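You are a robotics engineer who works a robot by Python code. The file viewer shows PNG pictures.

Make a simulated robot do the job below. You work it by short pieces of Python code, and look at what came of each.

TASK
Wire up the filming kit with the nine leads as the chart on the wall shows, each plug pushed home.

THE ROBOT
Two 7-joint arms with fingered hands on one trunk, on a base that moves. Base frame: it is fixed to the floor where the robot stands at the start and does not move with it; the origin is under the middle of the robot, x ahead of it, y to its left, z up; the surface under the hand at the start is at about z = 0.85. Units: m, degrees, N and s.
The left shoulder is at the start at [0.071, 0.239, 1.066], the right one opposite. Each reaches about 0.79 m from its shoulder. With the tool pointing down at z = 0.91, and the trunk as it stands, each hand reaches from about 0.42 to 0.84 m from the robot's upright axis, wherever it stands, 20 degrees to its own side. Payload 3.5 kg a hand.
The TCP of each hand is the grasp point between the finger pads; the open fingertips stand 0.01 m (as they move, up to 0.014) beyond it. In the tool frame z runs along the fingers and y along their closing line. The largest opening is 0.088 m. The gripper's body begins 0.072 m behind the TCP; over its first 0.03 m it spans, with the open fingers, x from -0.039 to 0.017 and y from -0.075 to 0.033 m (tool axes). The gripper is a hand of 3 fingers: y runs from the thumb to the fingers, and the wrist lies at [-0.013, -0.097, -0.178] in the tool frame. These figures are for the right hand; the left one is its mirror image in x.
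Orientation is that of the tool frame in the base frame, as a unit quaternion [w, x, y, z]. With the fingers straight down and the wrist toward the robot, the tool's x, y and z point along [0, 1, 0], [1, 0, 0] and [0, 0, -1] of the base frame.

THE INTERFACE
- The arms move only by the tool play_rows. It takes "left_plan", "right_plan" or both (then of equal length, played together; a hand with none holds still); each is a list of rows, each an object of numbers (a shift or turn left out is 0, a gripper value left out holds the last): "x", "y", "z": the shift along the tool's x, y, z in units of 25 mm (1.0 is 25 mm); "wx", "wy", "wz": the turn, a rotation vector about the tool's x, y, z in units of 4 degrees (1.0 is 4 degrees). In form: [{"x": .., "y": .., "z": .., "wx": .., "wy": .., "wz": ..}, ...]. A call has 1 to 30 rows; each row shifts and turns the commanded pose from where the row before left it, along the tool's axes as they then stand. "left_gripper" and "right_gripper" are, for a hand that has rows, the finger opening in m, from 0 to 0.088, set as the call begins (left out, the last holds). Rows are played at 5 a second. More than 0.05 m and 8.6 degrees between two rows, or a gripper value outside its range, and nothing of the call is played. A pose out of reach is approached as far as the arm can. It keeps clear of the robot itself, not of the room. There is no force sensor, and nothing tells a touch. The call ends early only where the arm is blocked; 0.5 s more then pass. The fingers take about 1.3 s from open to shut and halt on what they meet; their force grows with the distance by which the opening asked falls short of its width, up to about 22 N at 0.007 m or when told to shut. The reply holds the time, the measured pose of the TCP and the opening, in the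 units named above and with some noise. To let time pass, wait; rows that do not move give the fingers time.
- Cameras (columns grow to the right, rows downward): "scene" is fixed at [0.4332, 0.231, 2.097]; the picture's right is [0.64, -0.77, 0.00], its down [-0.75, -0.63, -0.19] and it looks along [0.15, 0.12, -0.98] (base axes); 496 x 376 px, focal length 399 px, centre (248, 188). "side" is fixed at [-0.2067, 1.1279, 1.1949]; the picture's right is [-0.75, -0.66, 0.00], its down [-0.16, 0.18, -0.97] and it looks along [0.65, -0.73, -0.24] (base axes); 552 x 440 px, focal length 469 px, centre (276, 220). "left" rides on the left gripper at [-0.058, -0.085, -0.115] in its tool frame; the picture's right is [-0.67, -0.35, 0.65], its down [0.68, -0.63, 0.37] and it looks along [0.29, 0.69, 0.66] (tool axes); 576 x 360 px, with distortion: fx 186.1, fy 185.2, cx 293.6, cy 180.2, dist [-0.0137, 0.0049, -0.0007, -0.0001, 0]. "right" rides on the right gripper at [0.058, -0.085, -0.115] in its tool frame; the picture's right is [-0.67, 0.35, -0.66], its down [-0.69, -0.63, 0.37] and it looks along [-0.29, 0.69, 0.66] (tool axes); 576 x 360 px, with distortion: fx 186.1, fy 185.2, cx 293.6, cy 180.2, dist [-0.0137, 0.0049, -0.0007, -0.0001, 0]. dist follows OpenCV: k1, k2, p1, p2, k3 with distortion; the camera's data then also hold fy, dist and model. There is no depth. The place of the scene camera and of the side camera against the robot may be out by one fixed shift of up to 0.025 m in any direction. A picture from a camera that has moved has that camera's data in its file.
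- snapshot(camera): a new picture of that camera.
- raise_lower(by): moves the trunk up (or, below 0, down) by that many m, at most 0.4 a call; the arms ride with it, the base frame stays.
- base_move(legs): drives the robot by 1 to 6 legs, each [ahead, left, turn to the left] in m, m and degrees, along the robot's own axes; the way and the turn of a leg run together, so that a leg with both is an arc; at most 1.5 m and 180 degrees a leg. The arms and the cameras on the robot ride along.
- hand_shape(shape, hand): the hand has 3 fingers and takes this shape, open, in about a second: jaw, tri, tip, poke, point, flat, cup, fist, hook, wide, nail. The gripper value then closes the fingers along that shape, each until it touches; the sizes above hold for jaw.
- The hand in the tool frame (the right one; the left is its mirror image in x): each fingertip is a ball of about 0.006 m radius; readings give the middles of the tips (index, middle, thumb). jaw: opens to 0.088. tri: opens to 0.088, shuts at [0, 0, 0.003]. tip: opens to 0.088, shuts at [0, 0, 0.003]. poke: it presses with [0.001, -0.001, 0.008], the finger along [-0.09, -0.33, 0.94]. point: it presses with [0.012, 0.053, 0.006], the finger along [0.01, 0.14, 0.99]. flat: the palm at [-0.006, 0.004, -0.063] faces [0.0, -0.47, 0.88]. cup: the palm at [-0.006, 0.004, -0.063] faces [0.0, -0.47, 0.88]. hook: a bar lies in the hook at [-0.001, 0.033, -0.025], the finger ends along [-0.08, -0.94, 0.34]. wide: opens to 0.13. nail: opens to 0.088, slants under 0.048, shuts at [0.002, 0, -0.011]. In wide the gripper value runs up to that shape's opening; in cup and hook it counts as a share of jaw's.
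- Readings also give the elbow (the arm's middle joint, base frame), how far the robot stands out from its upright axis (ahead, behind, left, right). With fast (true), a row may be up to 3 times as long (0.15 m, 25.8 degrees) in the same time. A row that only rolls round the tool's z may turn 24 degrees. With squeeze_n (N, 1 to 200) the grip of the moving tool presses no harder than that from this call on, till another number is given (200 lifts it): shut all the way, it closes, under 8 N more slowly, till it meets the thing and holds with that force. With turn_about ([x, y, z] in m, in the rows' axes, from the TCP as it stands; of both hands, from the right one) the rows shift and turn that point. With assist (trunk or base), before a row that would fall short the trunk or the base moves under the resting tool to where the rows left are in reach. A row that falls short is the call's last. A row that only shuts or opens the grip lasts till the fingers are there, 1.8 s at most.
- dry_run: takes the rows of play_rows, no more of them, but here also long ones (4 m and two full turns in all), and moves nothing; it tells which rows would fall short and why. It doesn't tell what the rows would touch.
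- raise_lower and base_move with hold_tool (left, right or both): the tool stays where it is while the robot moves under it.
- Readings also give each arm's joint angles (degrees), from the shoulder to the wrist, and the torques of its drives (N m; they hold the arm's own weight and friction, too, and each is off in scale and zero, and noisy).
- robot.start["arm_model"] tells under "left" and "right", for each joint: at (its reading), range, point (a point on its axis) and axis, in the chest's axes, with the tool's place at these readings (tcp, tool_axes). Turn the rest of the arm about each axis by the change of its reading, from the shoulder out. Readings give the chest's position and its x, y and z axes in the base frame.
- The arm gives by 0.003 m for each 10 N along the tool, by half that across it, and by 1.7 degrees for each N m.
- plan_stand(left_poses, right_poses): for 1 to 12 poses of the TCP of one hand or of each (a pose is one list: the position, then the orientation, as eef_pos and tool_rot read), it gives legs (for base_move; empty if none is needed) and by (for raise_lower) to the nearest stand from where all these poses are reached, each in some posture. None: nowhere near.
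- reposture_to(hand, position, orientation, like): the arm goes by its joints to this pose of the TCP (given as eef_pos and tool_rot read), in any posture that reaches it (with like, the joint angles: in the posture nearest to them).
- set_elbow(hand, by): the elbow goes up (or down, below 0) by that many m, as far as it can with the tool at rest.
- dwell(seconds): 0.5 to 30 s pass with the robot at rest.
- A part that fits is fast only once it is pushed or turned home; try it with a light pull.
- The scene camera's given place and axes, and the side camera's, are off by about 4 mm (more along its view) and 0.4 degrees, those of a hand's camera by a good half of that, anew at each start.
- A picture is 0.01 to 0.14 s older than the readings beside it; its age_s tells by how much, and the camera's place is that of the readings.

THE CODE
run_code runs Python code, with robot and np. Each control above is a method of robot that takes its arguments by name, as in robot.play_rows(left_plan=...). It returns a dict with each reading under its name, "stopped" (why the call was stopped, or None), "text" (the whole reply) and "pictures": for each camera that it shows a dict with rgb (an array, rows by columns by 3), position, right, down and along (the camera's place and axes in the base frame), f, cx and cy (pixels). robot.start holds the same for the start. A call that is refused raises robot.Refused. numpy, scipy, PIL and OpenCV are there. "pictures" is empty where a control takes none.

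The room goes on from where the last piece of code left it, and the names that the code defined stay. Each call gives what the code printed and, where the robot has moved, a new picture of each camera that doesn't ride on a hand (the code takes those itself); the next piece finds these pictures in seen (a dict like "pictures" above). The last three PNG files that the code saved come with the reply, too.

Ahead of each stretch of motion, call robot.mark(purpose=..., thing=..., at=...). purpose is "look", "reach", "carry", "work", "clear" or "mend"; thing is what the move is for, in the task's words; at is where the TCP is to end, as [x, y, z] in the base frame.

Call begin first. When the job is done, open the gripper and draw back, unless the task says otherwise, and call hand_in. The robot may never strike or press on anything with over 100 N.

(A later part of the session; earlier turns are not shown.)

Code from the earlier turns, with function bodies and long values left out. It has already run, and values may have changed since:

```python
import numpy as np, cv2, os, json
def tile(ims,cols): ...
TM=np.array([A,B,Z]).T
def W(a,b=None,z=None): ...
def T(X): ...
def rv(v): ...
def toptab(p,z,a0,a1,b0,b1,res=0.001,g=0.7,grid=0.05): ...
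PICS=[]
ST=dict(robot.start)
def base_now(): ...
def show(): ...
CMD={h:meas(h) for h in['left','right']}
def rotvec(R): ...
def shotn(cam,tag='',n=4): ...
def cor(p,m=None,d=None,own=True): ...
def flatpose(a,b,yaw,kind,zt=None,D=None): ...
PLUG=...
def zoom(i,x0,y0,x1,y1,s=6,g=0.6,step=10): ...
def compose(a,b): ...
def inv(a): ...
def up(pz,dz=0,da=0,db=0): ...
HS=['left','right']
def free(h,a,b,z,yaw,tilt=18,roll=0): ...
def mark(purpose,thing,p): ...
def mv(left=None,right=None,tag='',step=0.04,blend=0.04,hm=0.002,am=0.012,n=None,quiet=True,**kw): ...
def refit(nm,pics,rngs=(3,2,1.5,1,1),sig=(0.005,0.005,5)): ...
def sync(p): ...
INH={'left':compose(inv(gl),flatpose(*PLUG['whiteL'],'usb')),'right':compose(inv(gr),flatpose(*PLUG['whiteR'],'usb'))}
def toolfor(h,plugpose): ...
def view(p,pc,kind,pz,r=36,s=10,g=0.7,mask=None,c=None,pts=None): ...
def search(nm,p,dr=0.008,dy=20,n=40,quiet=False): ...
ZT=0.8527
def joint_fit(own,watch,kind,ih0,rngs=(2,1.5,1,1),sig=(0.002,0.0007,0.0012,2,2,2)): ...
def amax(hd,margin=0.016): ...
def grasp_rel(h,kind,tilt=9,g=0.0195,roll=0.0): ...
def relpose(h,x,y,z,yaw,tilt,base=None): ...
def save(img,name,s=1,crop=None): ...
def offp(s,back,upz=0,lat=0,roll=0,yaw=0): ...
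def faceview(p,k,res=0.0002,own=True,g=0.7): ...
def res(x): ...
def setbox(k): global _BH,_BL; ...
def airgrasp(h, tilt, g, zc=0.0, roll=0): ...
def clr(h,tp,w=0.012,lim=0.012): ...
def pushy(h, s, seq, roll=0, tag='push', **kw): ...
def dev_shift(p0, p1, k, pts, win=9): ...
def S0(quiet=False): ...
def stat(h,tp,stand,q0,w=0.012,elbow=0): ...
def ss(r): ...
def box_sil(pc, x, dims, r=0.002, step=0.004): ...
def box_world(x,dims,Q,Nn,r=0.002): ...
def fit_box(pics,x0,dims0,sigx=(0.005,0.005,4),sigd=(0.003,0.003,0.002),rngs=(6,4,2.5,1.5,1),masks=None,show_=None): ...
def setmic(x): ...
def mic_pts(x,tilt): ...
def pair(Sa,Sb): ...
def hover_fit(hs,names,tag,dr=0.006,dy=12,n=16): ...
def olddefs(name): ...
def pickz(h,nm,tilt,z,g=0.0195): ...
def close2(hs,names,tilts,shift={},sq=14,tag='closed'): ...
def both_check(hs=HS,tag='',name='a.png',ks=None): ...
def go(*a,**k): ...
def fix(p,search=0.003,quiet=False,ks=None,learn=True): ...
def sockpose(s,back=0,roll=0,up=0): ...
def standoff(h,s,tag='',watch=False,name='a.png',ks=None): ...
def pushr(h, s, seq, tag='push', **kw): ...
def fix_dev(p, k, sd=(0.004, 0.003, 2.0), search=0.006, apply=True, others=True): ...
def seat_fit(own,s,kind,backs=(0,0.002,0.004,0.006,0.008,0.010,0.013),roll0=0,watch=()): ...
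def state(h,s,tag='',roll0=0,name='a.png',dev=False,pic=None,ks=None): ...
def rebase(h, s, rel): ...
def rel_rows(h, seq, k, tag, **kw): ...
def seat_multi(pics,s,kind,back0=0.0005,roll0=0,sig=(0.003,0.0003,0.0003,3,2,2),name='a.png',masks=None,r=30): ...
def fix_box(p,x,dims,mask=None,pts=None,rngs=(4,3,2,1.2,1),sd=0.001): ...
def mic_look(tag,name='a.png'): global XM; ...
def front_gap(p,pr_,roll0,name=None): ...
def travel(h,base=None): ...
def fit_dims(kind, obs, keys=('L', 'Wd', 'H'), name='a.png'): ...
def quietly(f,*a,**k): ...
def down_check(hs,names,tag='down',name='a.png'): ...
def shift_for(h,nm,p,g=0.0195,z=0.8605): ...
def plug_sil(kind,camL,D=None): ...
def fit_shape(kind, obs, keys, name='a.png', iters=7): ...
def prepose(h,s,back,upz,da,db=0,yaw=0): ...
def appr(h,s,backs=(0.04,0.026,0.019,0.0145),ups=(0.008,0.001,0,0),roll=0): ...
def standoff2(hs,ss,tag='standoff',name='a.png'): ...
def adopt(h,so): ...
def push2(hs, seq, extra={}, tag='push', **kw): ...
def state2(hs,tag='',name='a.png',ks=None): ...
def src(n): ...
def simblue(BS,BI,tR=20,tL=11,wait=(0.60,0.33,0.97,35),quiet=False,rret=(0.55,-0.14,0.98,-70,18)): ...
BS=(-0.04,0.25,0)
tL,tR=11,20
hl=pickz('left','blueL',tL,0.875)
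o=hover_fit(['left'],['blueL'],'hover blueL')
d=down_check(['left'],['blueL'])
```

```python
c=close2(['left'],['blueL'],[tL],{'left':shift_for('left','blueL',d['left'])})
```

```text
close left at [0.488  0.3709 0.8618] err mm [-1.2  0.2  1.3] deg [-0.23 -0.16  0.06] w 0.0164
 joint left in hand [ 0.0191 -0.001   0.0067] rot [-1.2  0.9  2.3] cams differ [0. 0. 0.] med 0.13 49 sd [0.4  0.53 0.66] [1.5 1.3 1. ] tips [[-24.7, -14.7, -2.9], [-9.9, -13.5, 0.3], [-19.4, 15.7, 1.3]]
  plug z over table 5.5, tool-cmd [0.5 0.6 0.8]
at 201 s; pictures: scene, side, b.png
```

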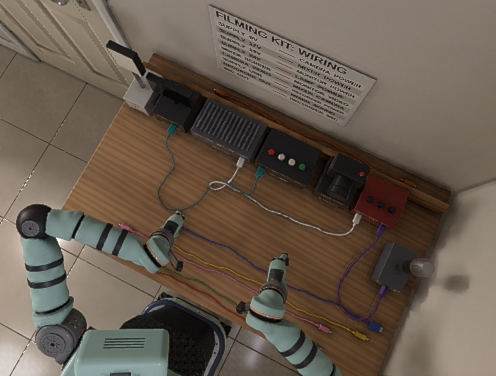

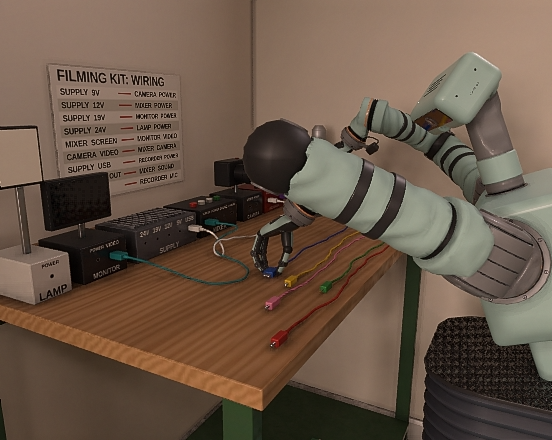

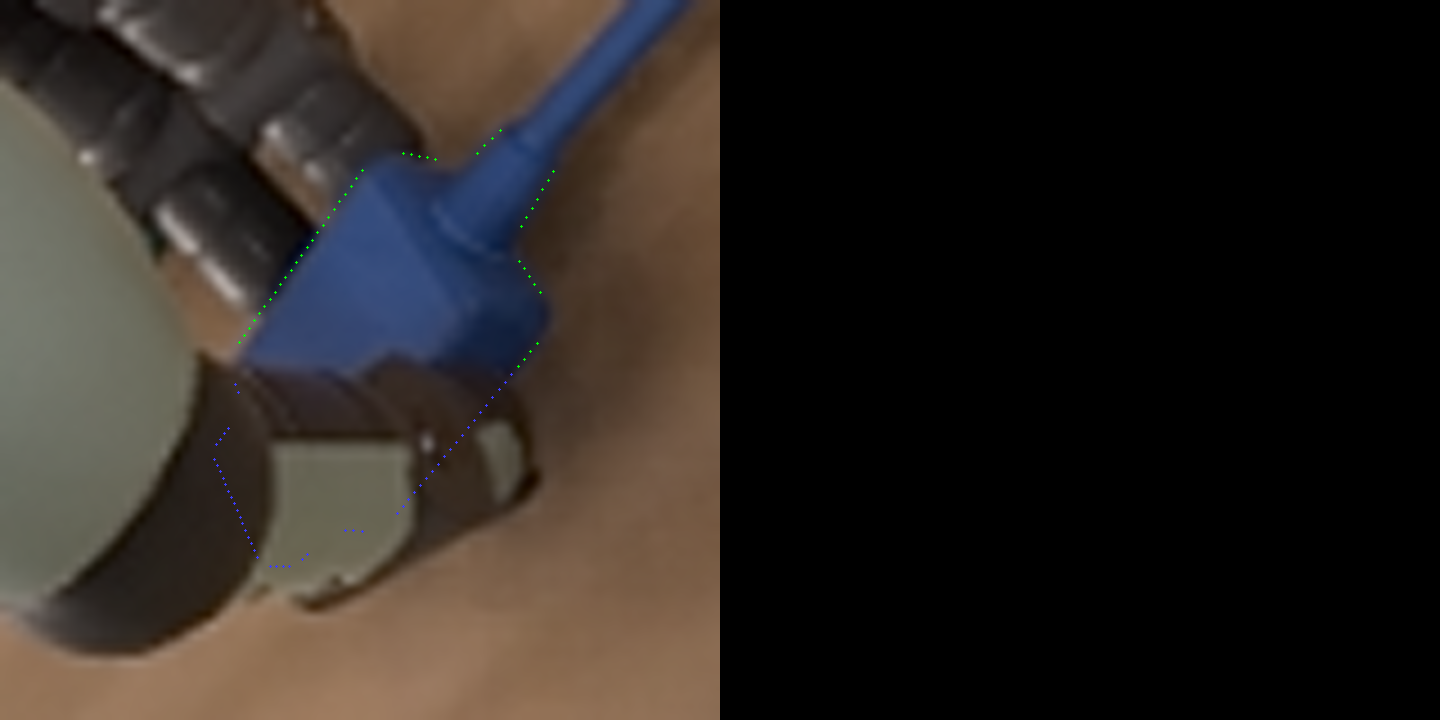

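```python
gR=compose(flatpose(0.489,-0.10,-90,'hdmi'),grasp_rel('right','hdmi',tR))
wl=[up(CMD['left'],0.022),up(CMD['left'],0.024,-0.002,0.215)]
mark('carry','blue lead: draw it out from under the purple lead',wl[-1][0])
mv(wl,[up(gR,0.065)],'drag',step=0.028,blend=0.015,hm=-0.01,right_gripper=0.034)
o=both_check(HS,'dragged')
sc=shotn('scene','',4); save(toptab(sc,ZT+0.003,0.3,0.98,-0.37,0.73,0.001),'b.png')
```

```text
drag left at [0.4872 0.5865 0.8821] err mm [-0.   0.8 -2.4] deg [-0.19  0.16  0.09] w 0.0144
  drag right at [ 0.4883 -0.08    0.9276] err mm [-2.2 -0.6  1.1] deg [-0.08  0.22  0.12] w 0.0318
 fix 160 left dragged {'mon': 15, 'lamp': 10} med 0.18 max 0.41 [ 2.  -0.3 -0.7] [ 0.03  0.03 -0.11] sd 0.40
 tool minus cmd [ 0.87  1.56 -2.13] [-0.13  0.19 -0.14]
 joint left in hand [ 0.0196 -0.0011  0.007 ] rot [0.3 0.3 0.4] cams differ [0. 0. 0.] med 0.15 47 sd [0.42 0.55 0.66] [1.5 1.3 1. ] tips [[-26.3, -14.2, -1.5], [-11.1, -13.9, 2.1], [-19.1, 14.5, 0.8]]
 fix 161 right dragged {'cam': 20, 'rec': 9} med 0.10 max 0.32 [-2.1 -0.4  0.9] [-0.01 -0.07 -0.06] sd 0.45
 tool minus cmd [-2.66  0.62  0.86] [-0.02  0.09  0.  ]
at 204 s; pictures: scene, side, a.png, b.png
```

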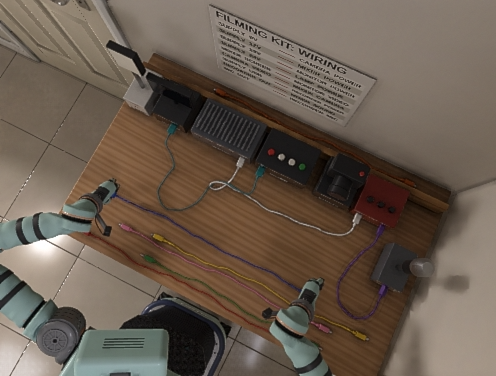

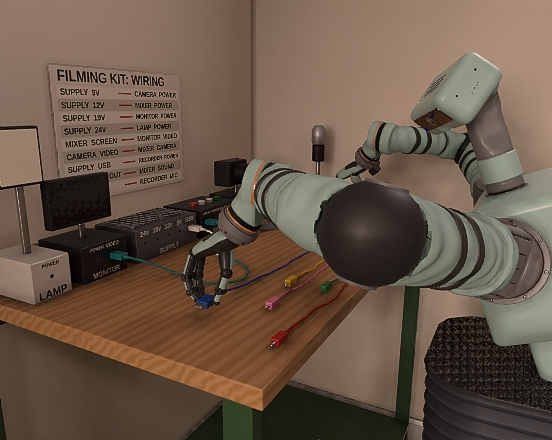

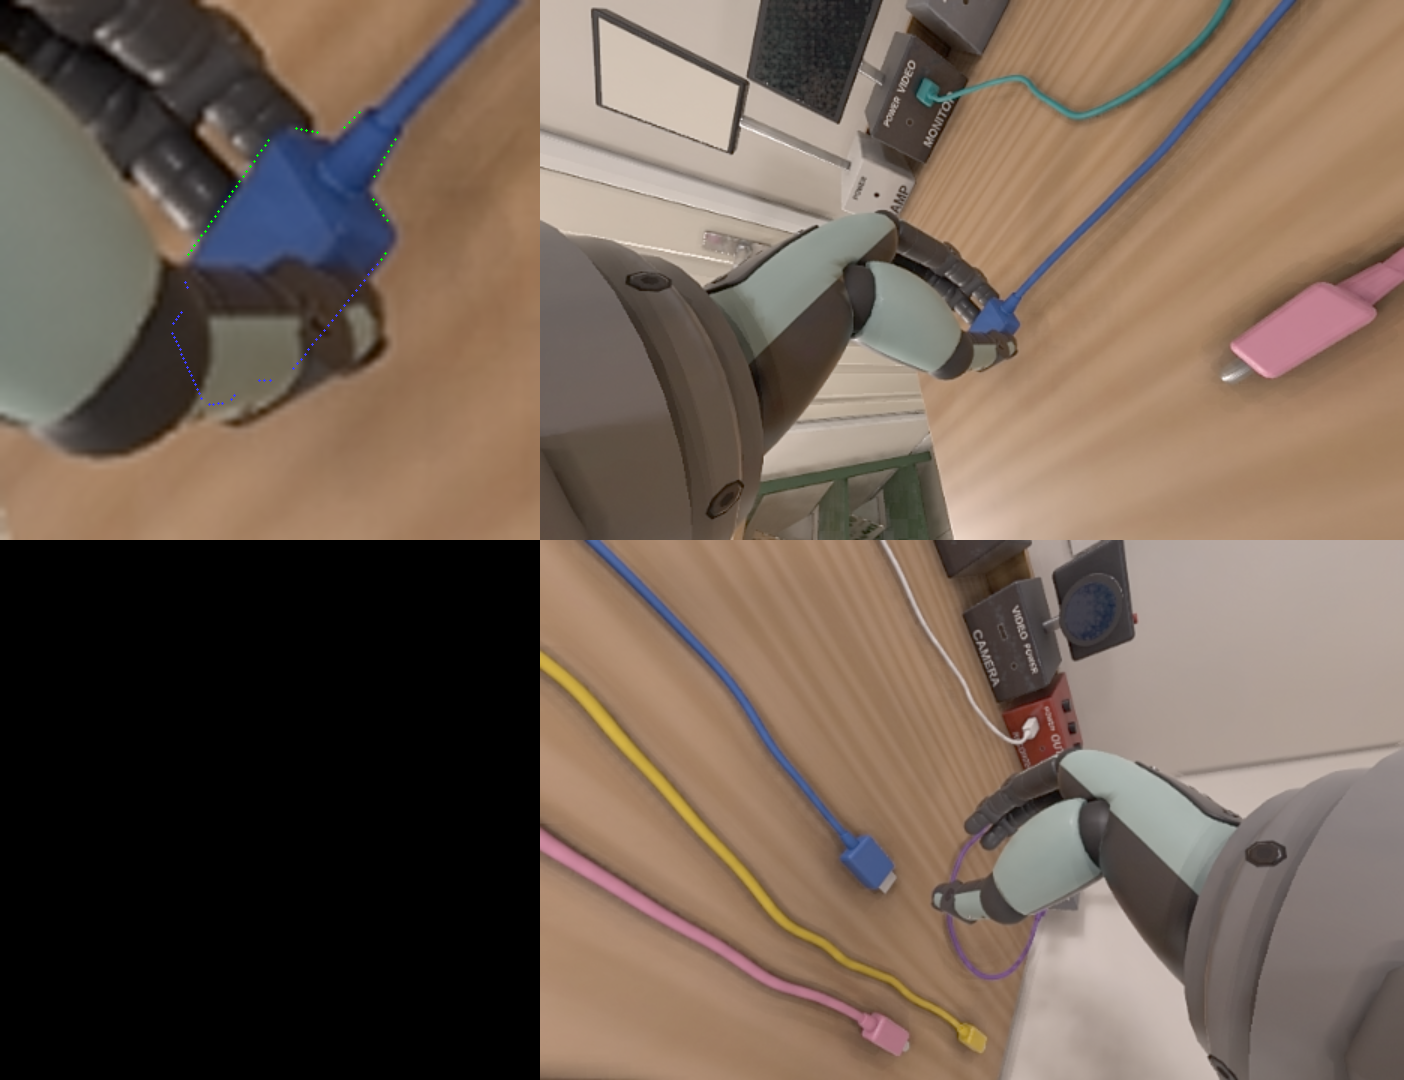

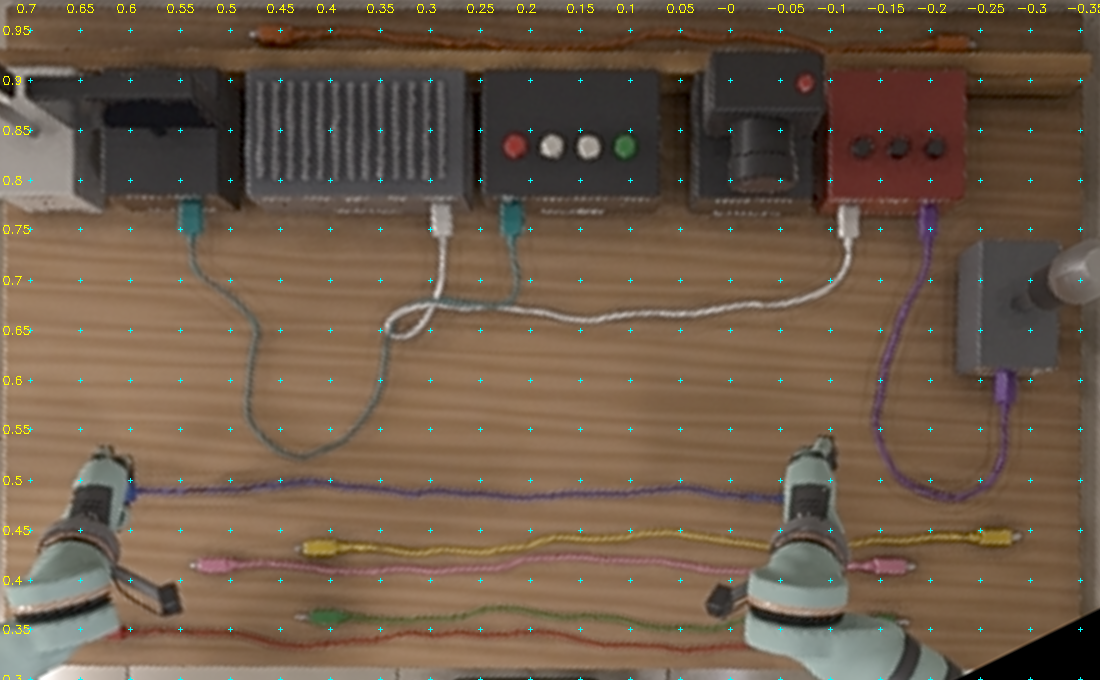

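```python
PLUG['blueR']=[0.483,-0.097,-90]
search('blueR',o['right'],0.008,8,24)
search('pinkL',o['left'],0.004,5,10); search('pinkR',o['right'],0.004,5,10); search('yellowR',o['right'],0.005,5,10); search('yellowL',PICS[157],0.004,5,10); refit('yellowL',[PICS[157],PICS[158]])
ims=[view(o['right'],cor(o['right']),'hdmi',flatpose(*PLUG['blueR'],'hdmi'),40,6)]
for nm,p in(('pinkL',o['left']),('pinkR',o['right']),('yellowR',o['right']),('yellowL',PICS[158])): ims.append(view(p,cor(p),'dc',flatpose(*PLUG[nm],'dc'),60 if nm=='pinkL' else 40,4 if nm=='pinkL' else 6))
save(tile(ims,3),'b.png')
save(zoom(o['left'],440,170,576,270,10,0.8),'c.png')
src('sil_px'); src('view')
```

```text
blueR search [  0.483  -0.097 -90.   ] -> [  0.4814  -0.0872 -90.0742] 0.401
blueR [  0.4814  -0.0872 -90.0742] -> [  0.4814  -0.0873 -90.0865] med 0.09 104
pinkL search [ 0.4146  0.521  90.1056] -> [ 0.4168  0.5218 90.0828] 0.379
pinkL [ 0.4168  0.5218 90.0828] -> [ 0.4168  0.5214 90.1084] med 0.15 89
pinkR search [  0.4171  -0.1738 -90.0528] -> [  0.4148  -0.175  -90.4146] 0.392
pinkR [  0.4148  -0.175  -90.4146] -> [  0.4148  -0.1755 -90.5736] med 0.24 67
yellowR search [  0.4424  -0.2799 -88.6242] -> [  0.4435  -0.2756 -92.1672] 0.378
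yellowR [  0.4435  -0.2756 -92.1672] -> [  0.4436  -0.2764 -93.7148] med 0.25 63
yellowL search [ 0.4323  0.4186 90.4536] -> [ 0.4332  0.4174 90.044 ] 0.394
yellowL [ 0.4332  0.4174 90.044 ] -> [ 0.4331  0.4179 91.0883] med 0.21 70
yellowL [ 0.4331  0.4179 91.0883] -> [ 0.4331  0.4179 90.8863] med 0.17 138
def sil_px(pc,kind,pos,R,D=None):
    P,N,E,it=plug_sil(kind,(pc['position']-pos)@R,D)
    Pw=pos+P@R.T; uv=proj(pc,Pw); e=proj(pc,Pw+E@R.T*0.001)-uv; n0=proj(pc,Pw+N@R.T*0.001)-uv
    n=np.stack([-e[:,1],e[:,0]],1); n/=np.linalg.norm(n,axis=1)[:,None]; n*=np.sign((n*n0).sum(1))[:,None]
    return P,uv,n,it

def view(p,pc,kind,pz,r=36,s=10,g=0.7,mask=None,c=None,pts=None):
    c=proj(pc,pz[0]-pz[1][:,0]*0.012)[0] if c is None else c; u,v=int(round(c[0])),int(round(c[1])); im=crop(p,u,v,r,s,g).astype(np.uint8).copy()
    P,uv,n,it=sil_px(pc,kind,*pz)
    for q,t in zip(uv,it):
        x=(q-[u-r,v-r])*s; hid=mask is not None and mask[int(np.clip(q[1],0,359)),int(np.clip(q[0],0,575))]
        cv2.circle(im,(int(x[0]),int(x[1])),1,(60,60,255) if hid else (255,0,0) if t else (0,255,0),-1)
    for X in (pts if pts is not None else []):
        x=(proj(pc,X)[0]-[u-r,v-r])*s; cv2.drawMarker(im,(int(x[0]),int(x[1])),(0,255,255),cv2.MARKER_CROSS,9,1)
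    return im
at 204 s; pictures: b.png, c.png
```

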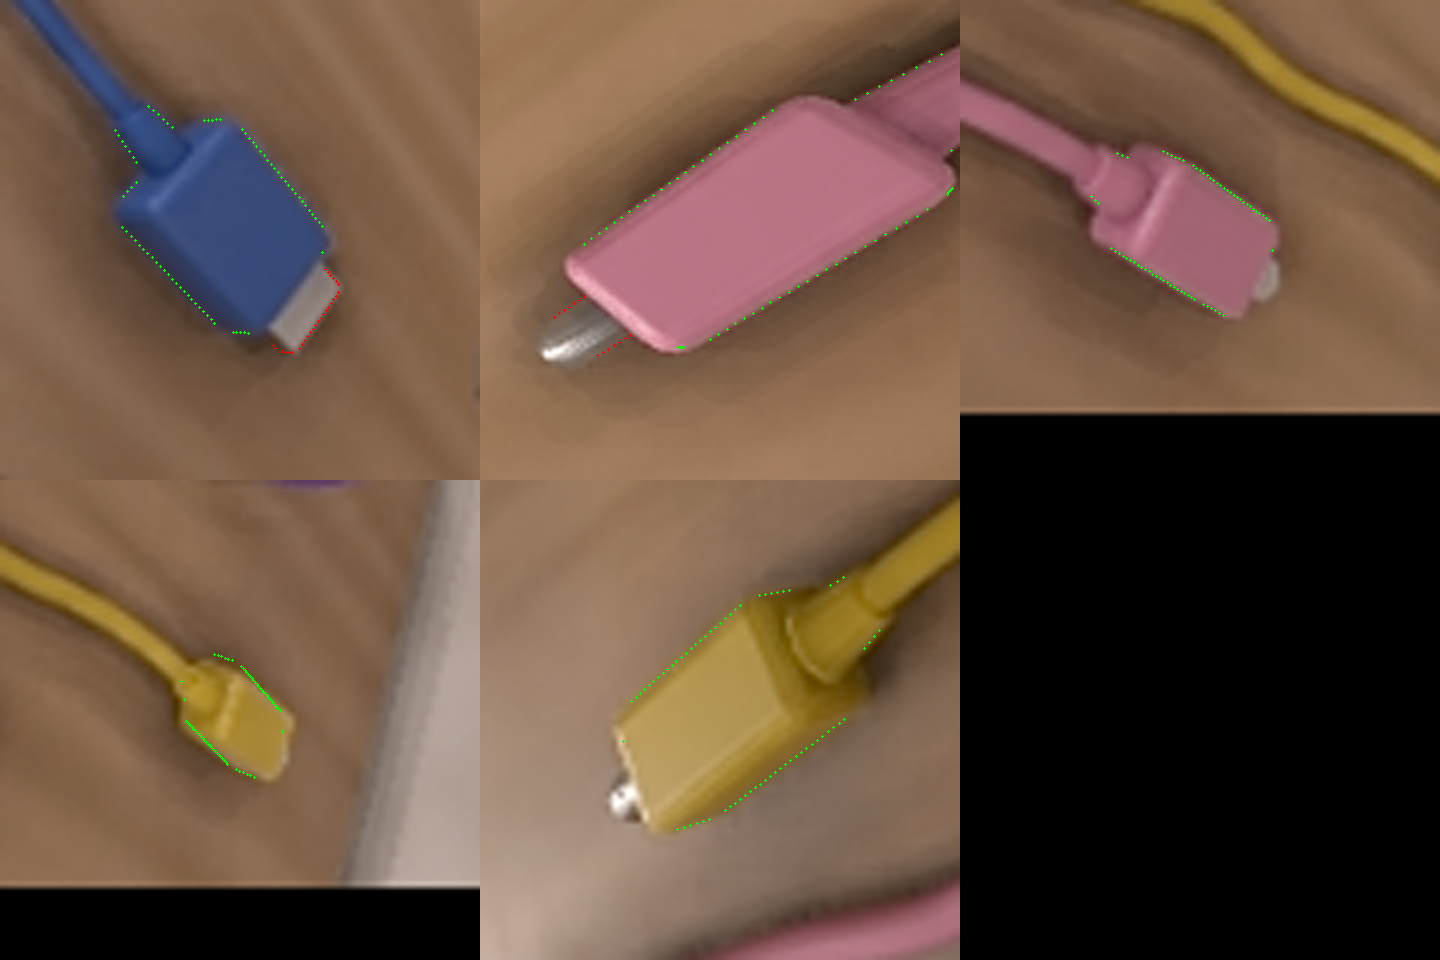

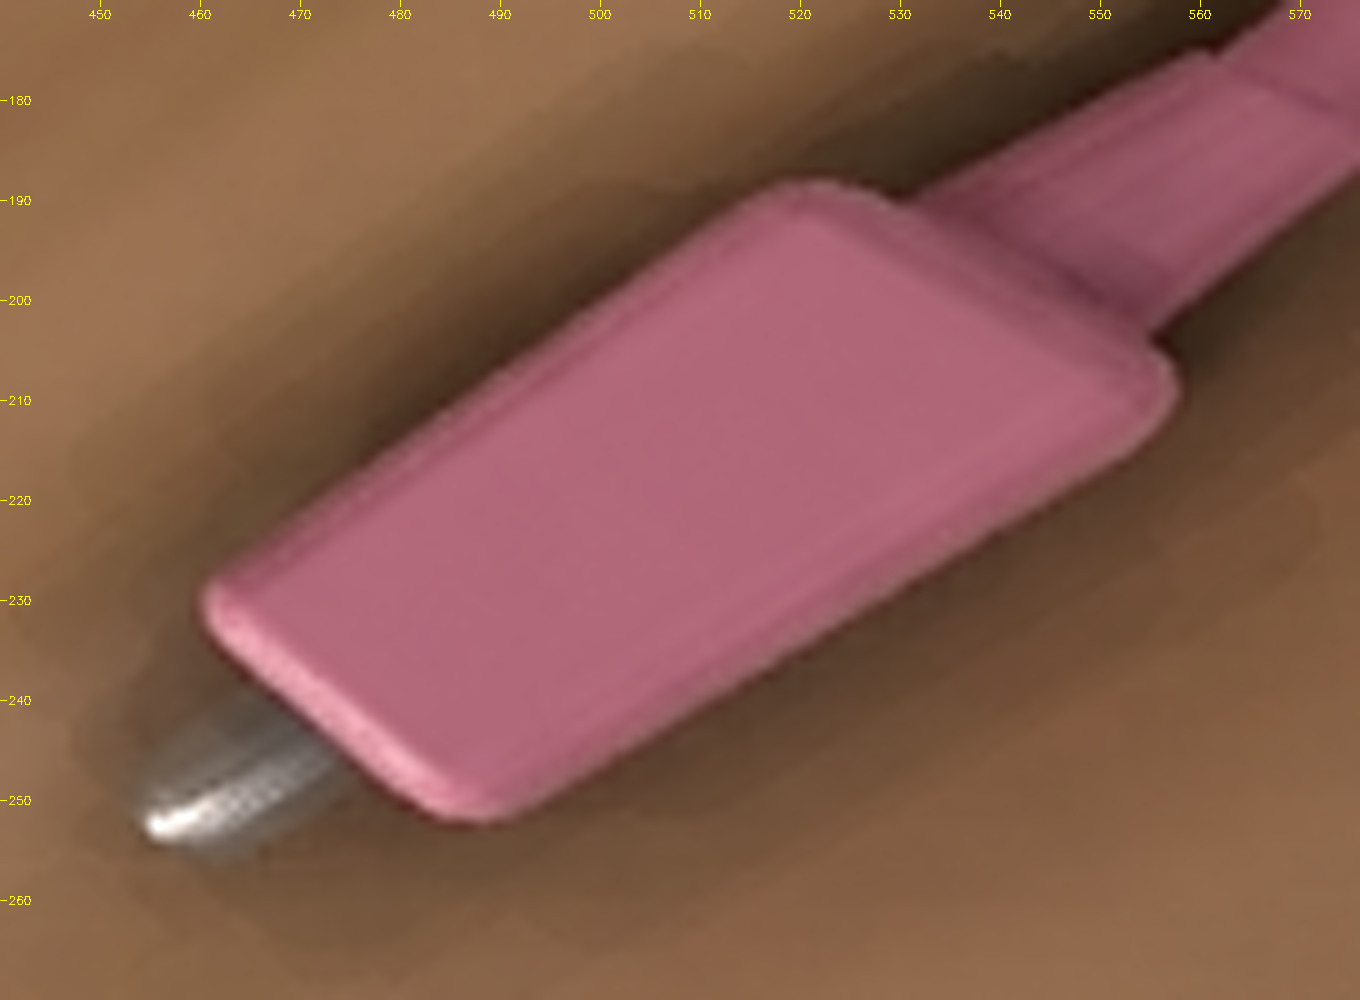

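```python
sync(o['right']); tR=20
g=pickz('right','blueR',tR,0.8618)
mark('reach','blue lead, right plug',g[0])
mv(None,[up(g,0.018),g],'down',step=0.02,blend=0.015,hm=-0.01)
d=down_check(['right'],['blueR']); print(T(shift_for('right','blueR',d['right'],z=0.861))*1000)
```

```text
down right at [ 0.4848 -0.0687  0.8623] err mm [ 1.9 -2.   0.5] deg [-0.17  0.12  0.06] w 0.032
 fix 163 right down {'cam': 20, 'rec': 6} med 0.08 max 0.21 [-1.9 -0.6  1.3] [ 0.14 -0.05 -0.08] sd 0.41
 tool minus cmd [ 0.96 -1.12  0.98] [-0.07  0.04  0.03]
blueR [  0.4814  -0.0873 -90.0865] -> [  0.4817  -0.0868 -90.2199] med 0.13 55
   right tips [[-22.5, 25.1, 0.6], [-9.4, 25.1, 4.2], [-17.9, -21.8, 1.0]] tcp z 0.8628
[-1.253   1.6078 -1.7792]
at 205 s; pictures: scene, side, a.png
```

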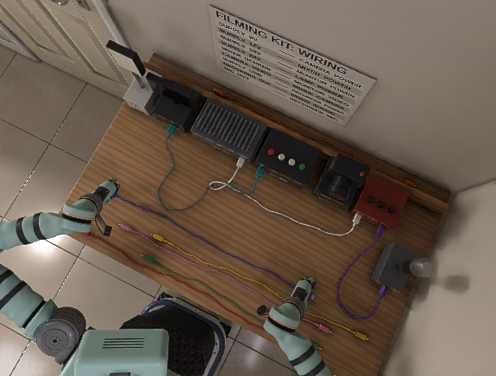

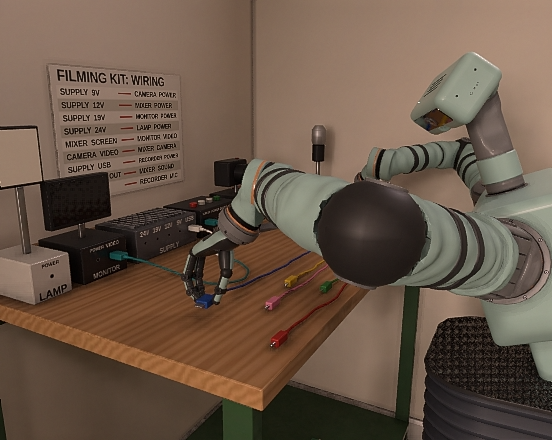

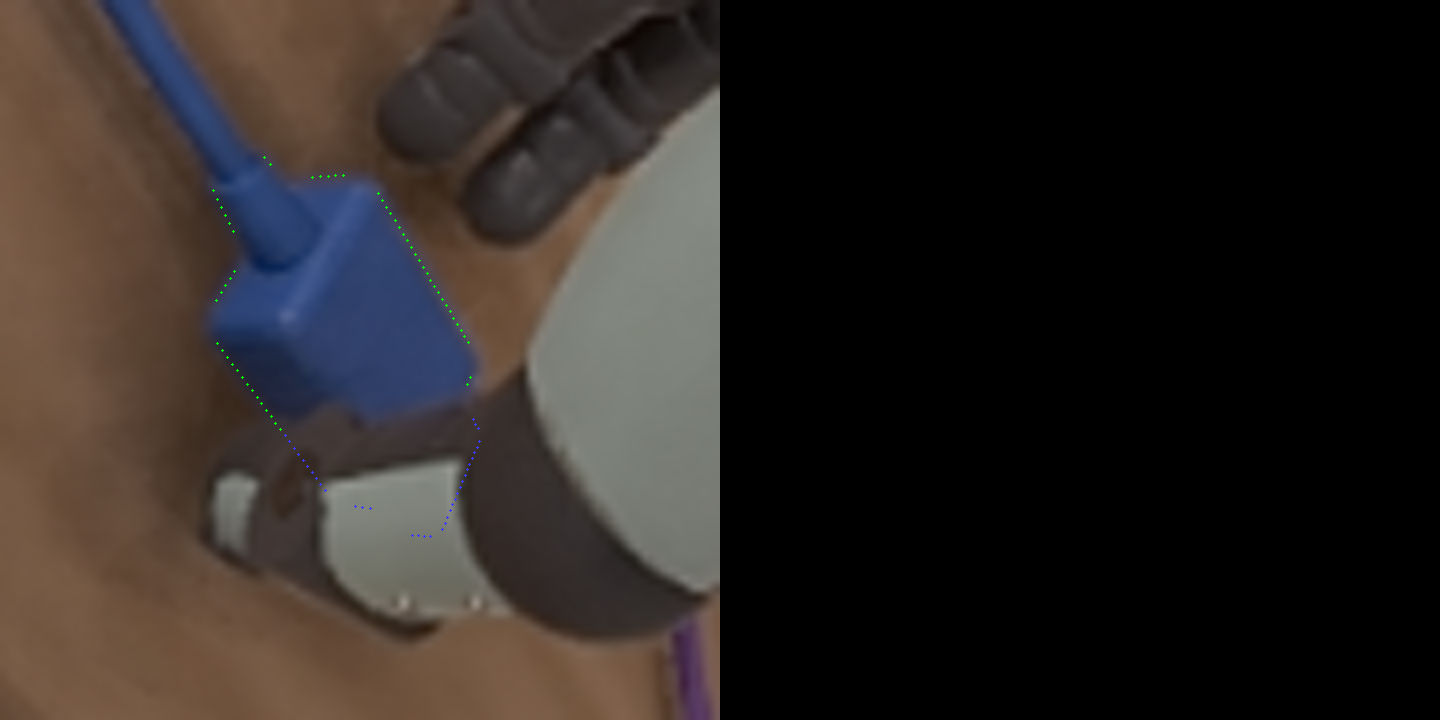

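```python
c=close2(['right'],['blueR'],[tR],{'right':shift_for('right','blueR',d['right'],g=0.020,z=0.861)})
print(ST['right_fingertips'])
```

```text
close right at [ 0.4847 -0.0636  0.8622] err mm [3.1 1.  2.2] deg [-0.05 -0.36  0.22] w 0.0178
 joint right in hand [-0.0178  0.0008  0.0108] rot [ 1.2  1.3 -2.5] cams differ [0. 0. 0.] med 0.1 47 sd [0.42 0.54 0.65] [1.3 1.2 1. ] tips [[-24.6, 14.0, -1.4], [-11.9, 14.1, 3.8], [-17.8, -16.7, 1.2]]
  plug z over table 6.4, tool-cmd [1.7 0.1 3. ]
[[0.0049, 0.0158, 0.003], [-0.0088, 0.0153, 0.0028], [-0.0009, -0.0152, 0.0032]]
at 206 s; pictures: scene, side, b.png
```

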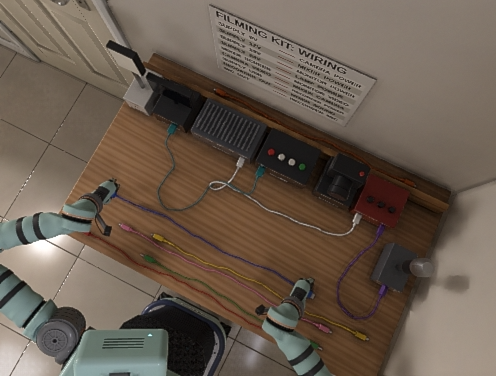

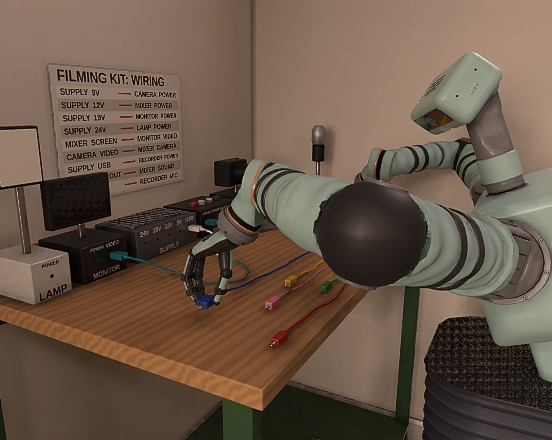

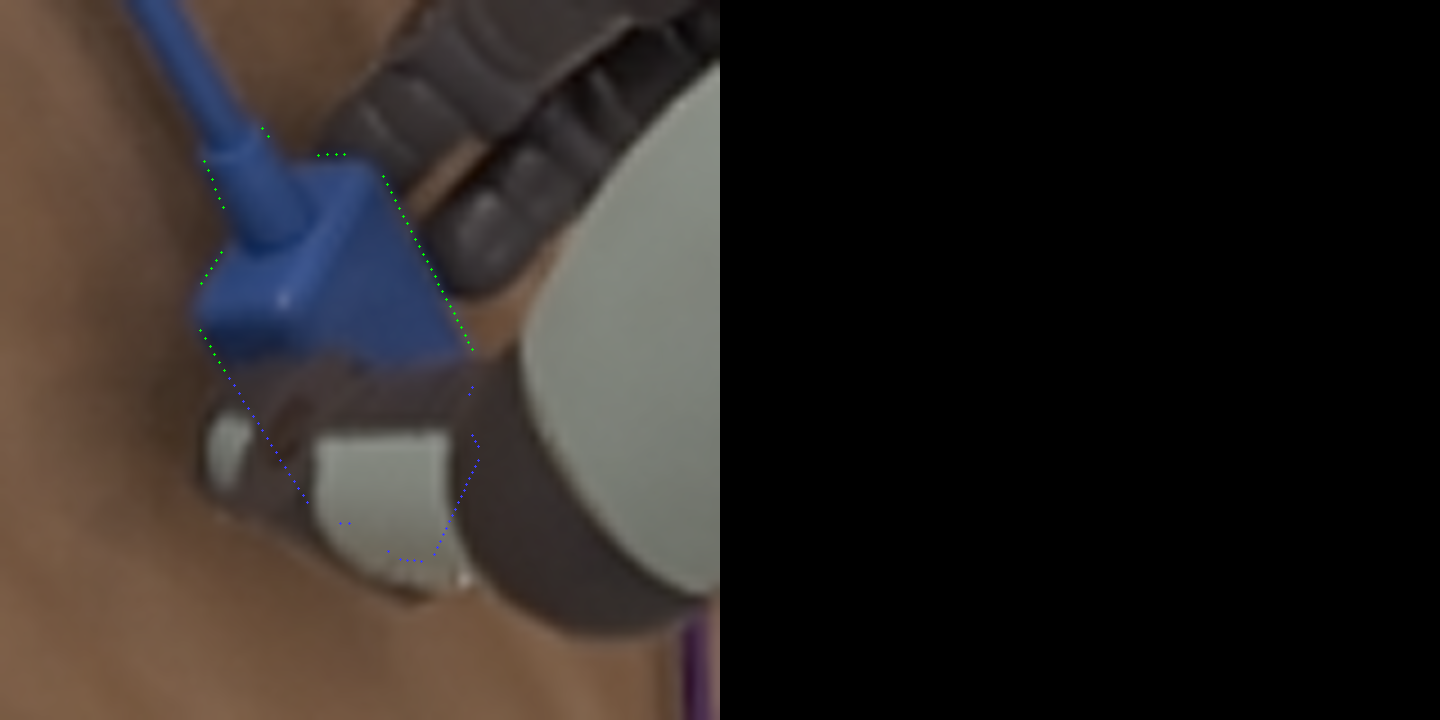

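```python
def carry(pose,B1,B0=None):
    B0=B0 or base_now(); o=(W(B0[0],B0[1],0),rv([0,0,B0[2]])); o2=(W(B1[0],B1[1],0),rv([0,0,B1[2]])); return compose(o,compose(inv(o2),pose))
def simb2(BI,rret,wait):
    s=S0(); 
    wl=toolfor('left',(W(*wait[:3]),TM@rv([0,0,wait[3]]))); wr=toolfor('right',offp('cam VIDEO',0.065,0.03))
    s.move([up(s.t['left'],0.04,0,-0.04),carry(wl,BI)],[up(s.t['right'],0.05),carry(wr,BI)],'lift')
    s.go(*BI)
    s.move(None,[toolfor('right',offp('cam VIDEO',0.03,0.005)),toolfor('right',offp('cam VIDEO',-0.003))],'insR')
    s.move(None,[up(s.t['right'],0.02,-0.018),up(s.t['right'],0.06,-0.08),relpose('right',*rret,BI)],'retR',w=0.028)
    s.move([toolfor('left',offp('mix CAMERA',b,u)) for b,u in((0.05,0.015),(0.025,0),(0,0))],None,'insL')
for BI,rret in[((amax(-8),0.245,-8),(0.53,-0.18,0.98,-70,18)),((amax(-12),0.255,-12),(0.53,-0.16,0.98,-70,18))]:
    print(BI); simb2(BI,rret,(0.68,0.24,0.93,10))
```

```text
(np.float64(0.05277115669058349), 0.245, -8)
lift | arms apart 148
   l lim 15(j4) q4 98 sv 0.094 hand 56 idx3/table arm 125 flange/table q [119  65 -74  98 125 -70   2] el [0.34 0.65 1.07]
   r lim 11(j4) q4 81 sv 0.075 hand 38 idx3/table arm 48 elbow/rwall q [100  63 -50  81 138 -91 -39] el [ 0.35 -0.16  1.  ]
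base[ 0.053  0.245 -8.    -0.078] | arms apart 148
   l lim 39(j5) q4 98 sv 0.094 hand 87 mid2/mix arm 81 shoulder/table q [119  65 -74  98 125 -70   2] el [0.49 0.58 1.07]
   r lim 26(j5) q4 81 sv 0.089 hand 71 mid/cam arm 78 elbow/table q [100  63 -50  81 138 -91 -39] el [ 0.38 -0.21  1.  ]
insR | arms apart 150
   r lim 27(j5) q4 58 sv 0.069 hand 3 mid/cam arm 8 flange/lens q [103  51 -51  58 136 -94 -50] el [ 0.42 -0.16  0.99]
retR | arms apart 145
   r lim 20(j4) q4 62 sv 0.074 hand 17 mid/cam arm 24 flange/lens q [ 129   79  -71  124  116 -107   82] el [ 0.32 -0.24  1.11]
insL | arms apart 92
   l lim 34(j5) q4 48 sv 0.055 hand 6 mid2/mix arm 57 flange/mix q [119  29 -71  48 130 -76 -24] el [0.52 0.4  1.03]
(np.float64(0.04222518967501088), 0.255, -12)
lift | arms apart 148
   l lim 15(j4) q4 99 sv 0.094 hand 55 idx3/table arm 124 flange/table q [119  70 -75  99 126 -70   2] el [0.33 0.67 1.08]
   r lim 11(j4) q4 71 sv 0.075 hand 38 idx3/table arm 48 elbow/rwall q [103  54 -49  71 138 -95 -42] el [ 0.38 -0.11  1.  ]
base[  0.042   0.255 -12.     -0.078] | arms apart 148
   l lim 38(j5) q4 99 sv 0.094 hand 87 mid2/mix arm 80 shoulder/table q [119  70 -75  99 126 -70   2] el [0.49 0.58 1.08]
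   r lim 26(j5) q4 71 sv 0.083 hand 71 mid/cam arm 75 elbow/table q [103  54 -49  71 138 -95 -42] el [ 0.37 -0.19  1.  ]
insR | arms apart 150
   r lim 27(j5) q4 41 sv 0.048 hand 3 mid/cam arm 8 flange/lens q [108  39 -50  41 136 -98 -56] el [ 0.42 -0.12  1.  ]
retR | arms apart 146
   r lim 21(j4) q4 48 sv 0.058 hand 17 mid/cam arm 24 flange/lens q [ 131   76  -73  123  116 -107   85] el [ 0.28 -0.23  1.11]
insL | arms apart 114
   l lim 33(j5) q4 51 sv 0.058 hand 6 mid2/mix arm 57 flange/mix q [118  35 -72  51 131 -75 -23] el [0.53 0.41 1.03]
at 206 s; pictures: none, as the robot has not moved
```

```python
BI=(amax(-8),0.245,-8)
wl=toolfor('left',(W(0.68,0.24,0.93),TM@rv([0,0,10]))); wr=toolfor('right',offp('cam VIDEO',0.065,0.03))
mark('carry','blue lead to CAMERA VIDEO and MIXER CAMERA',toolfor('right',offp('cam VIDEO',0.014))[0])
mv([up(CMD['left'],0.04,0,-0.04),carry(wl,BI)],[up(CMD['right'],0.05),carry(wr,BI)],'lift',hm=-0.01)
go(*BI)
o=both_check(HS,'at cam'); show()
```

```text
lift left at [0.5601 0.329  0.9331] err mm [-0.6 -0.4  0.4] deg [-0.22  0.1   0.03] w 0.0143
  lift right at [0.6138 0.0987 0.9239] err mm [ 1.3 -0.2 -1.4] deg [-0.23 -0.11 -0.17] w 0.0144
legs [[0.094, 0.002, -8.4]]
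 fix 165 left at cam {'cam': 1, 'sup': 4} med 0.05 max 0.10 [-0.7  2.4 -0. ] [-0.    0.   -0.01] sd 0.50
 tool minus cmd [-0.36  1.17 -0.79] [0.16 0.1  0.01]
 joint left in hand [ 0.0198 -0.0011  0.0069] rot [-0.3 -0.8 -1.1] cams differ [0. 0. 0.] med 0.18 48 sd [0.4  0.54 0.66] [1.5 1.3 1. ] tips [[-24.9, -12.7, -1.3], [-12.0, -13.7, 1.3], [-19.9, 15.4, 0.6]]
 fix 166 right at cam {'cam': 12} med 0.04 max 0.12 [ 0.2 -1.9 -0.2] [ 0.01 -0.   -0.01] sd 0.35
 tool minus cmd [ 0.62 -0.83 -1.36] [0.03 0.14 0.05]
 joint right in hand [-0.0175  0.0006  0.0116] rot [-1.9  2.4 -0.4] cams differ [0. 0. 0.] med 0.12 45 sd [0.47 0.55 0.67] [1.3 1.2 1.1] tips [[-23.9, 14.3, -2.1], [-11.9, 14.2, 3.9], [-18.1, -14.6, 1.0]]
t 212.2 base [ 0.057  0.244 -8.5  ] trunk [-0.072, 0.382] chest [0.1408 0.2325 0.9745] bow 22.2 out [0.672, 0.262, 0.462, 0.483]
left [0.6578 0.2349 0.9345] w 0.0143 elbow [0.4925 0.5826 1.0716] q [120.6, 66.1, -75.5, 99.1, 125.3, -68.4, 1.6]
right [ 0.6786 -0.0031  0.9257] w 0.0155 elbow [ 0.3831 -0.2198  1.0033] q [100.7, 63.7, -50.5, 81.3, 138.5, -89.9, -39.9]
at 212 s; pictures: scene, side, a.png
```

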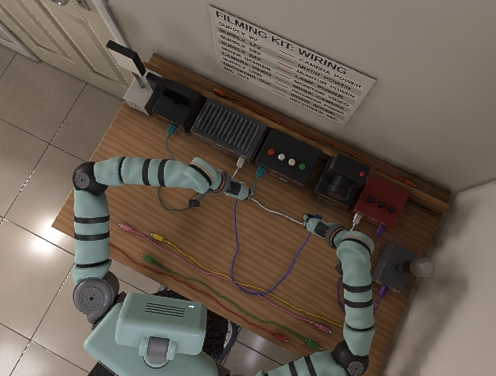

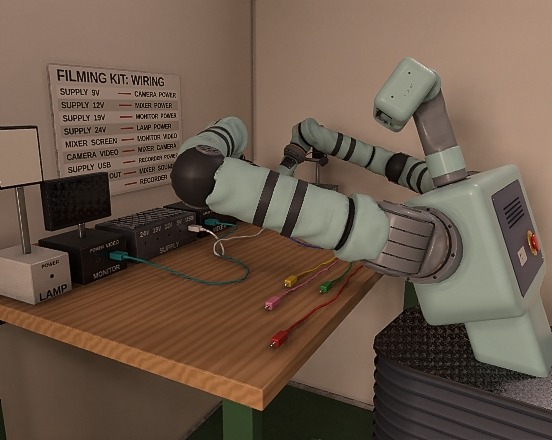

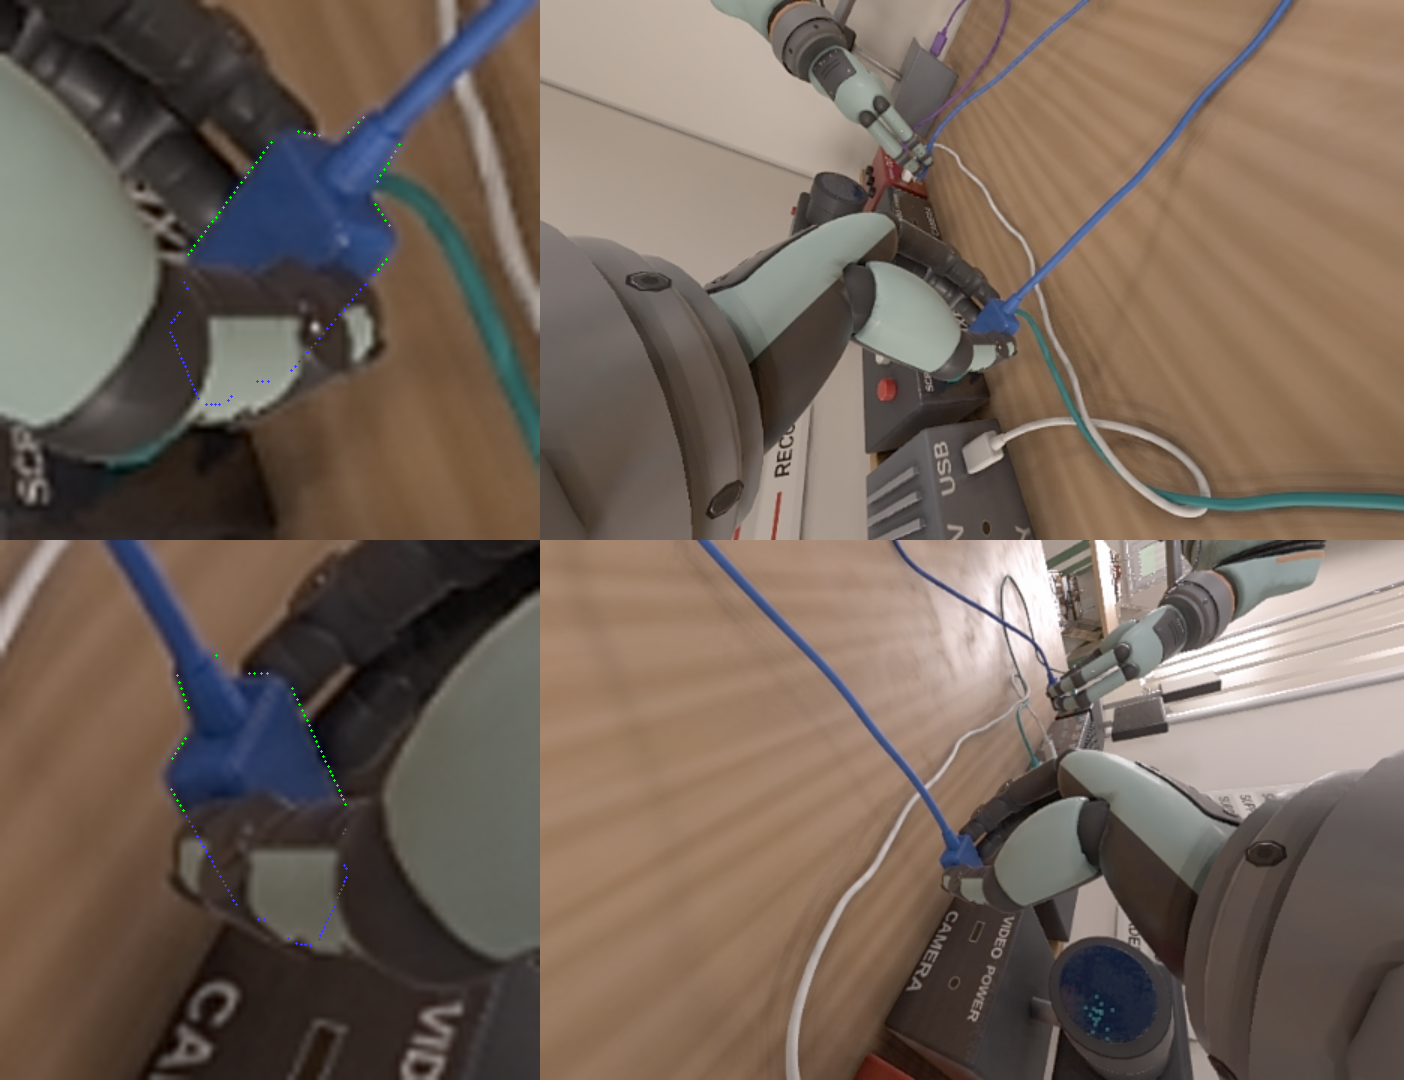

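```python
im=faceview(o['right'],'cam',0.0001)
ih,zo,zw,ms=joint_fit(o['right'],[o['left']],'hdmi',INH['right'],(2,1.5,1,1))
print('pitch vs tool', np.round(rotvec(inv(grasp_rel('right','hdmi',20))[1].T@ih[1]),1), np.round(rotvec(inv(grasp_rel('right','hdmi',20))[1].T@INH['right'][1]),1))
save(im,'a.png'); save(view(o['left'],cor(o['left']),'hdmi',zw,22,20,mask=ms[1]),'b.png')
src('relsock'); src('avgpose'); src('dcmd')
```

```text
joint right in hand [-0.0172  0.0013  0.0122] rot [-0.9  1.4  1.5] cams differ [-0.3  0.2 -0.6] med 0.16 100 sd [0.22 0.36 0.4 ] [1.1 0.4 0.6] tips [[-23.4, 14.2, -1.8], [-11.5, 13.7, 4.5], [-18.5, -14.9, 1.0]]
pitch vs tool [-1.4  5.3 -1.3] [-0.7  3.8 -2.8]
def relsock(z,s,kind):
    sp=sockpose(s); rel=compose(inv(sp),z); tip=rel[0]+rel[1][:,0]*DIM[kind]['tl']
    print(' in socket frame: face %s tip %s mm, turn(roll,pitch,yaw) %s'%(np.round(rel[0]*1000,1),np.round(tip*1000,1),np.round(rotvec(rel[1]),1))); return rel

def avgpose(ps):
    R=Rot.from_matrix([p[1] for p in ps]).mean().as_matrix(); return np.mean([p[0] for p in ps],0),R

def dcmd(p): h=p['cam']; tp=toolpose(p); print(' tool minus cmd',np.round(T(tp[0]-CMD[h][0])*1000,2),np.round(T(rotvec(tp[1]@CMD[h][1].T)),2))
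at 212 s; pictures: a.png, b.png
```

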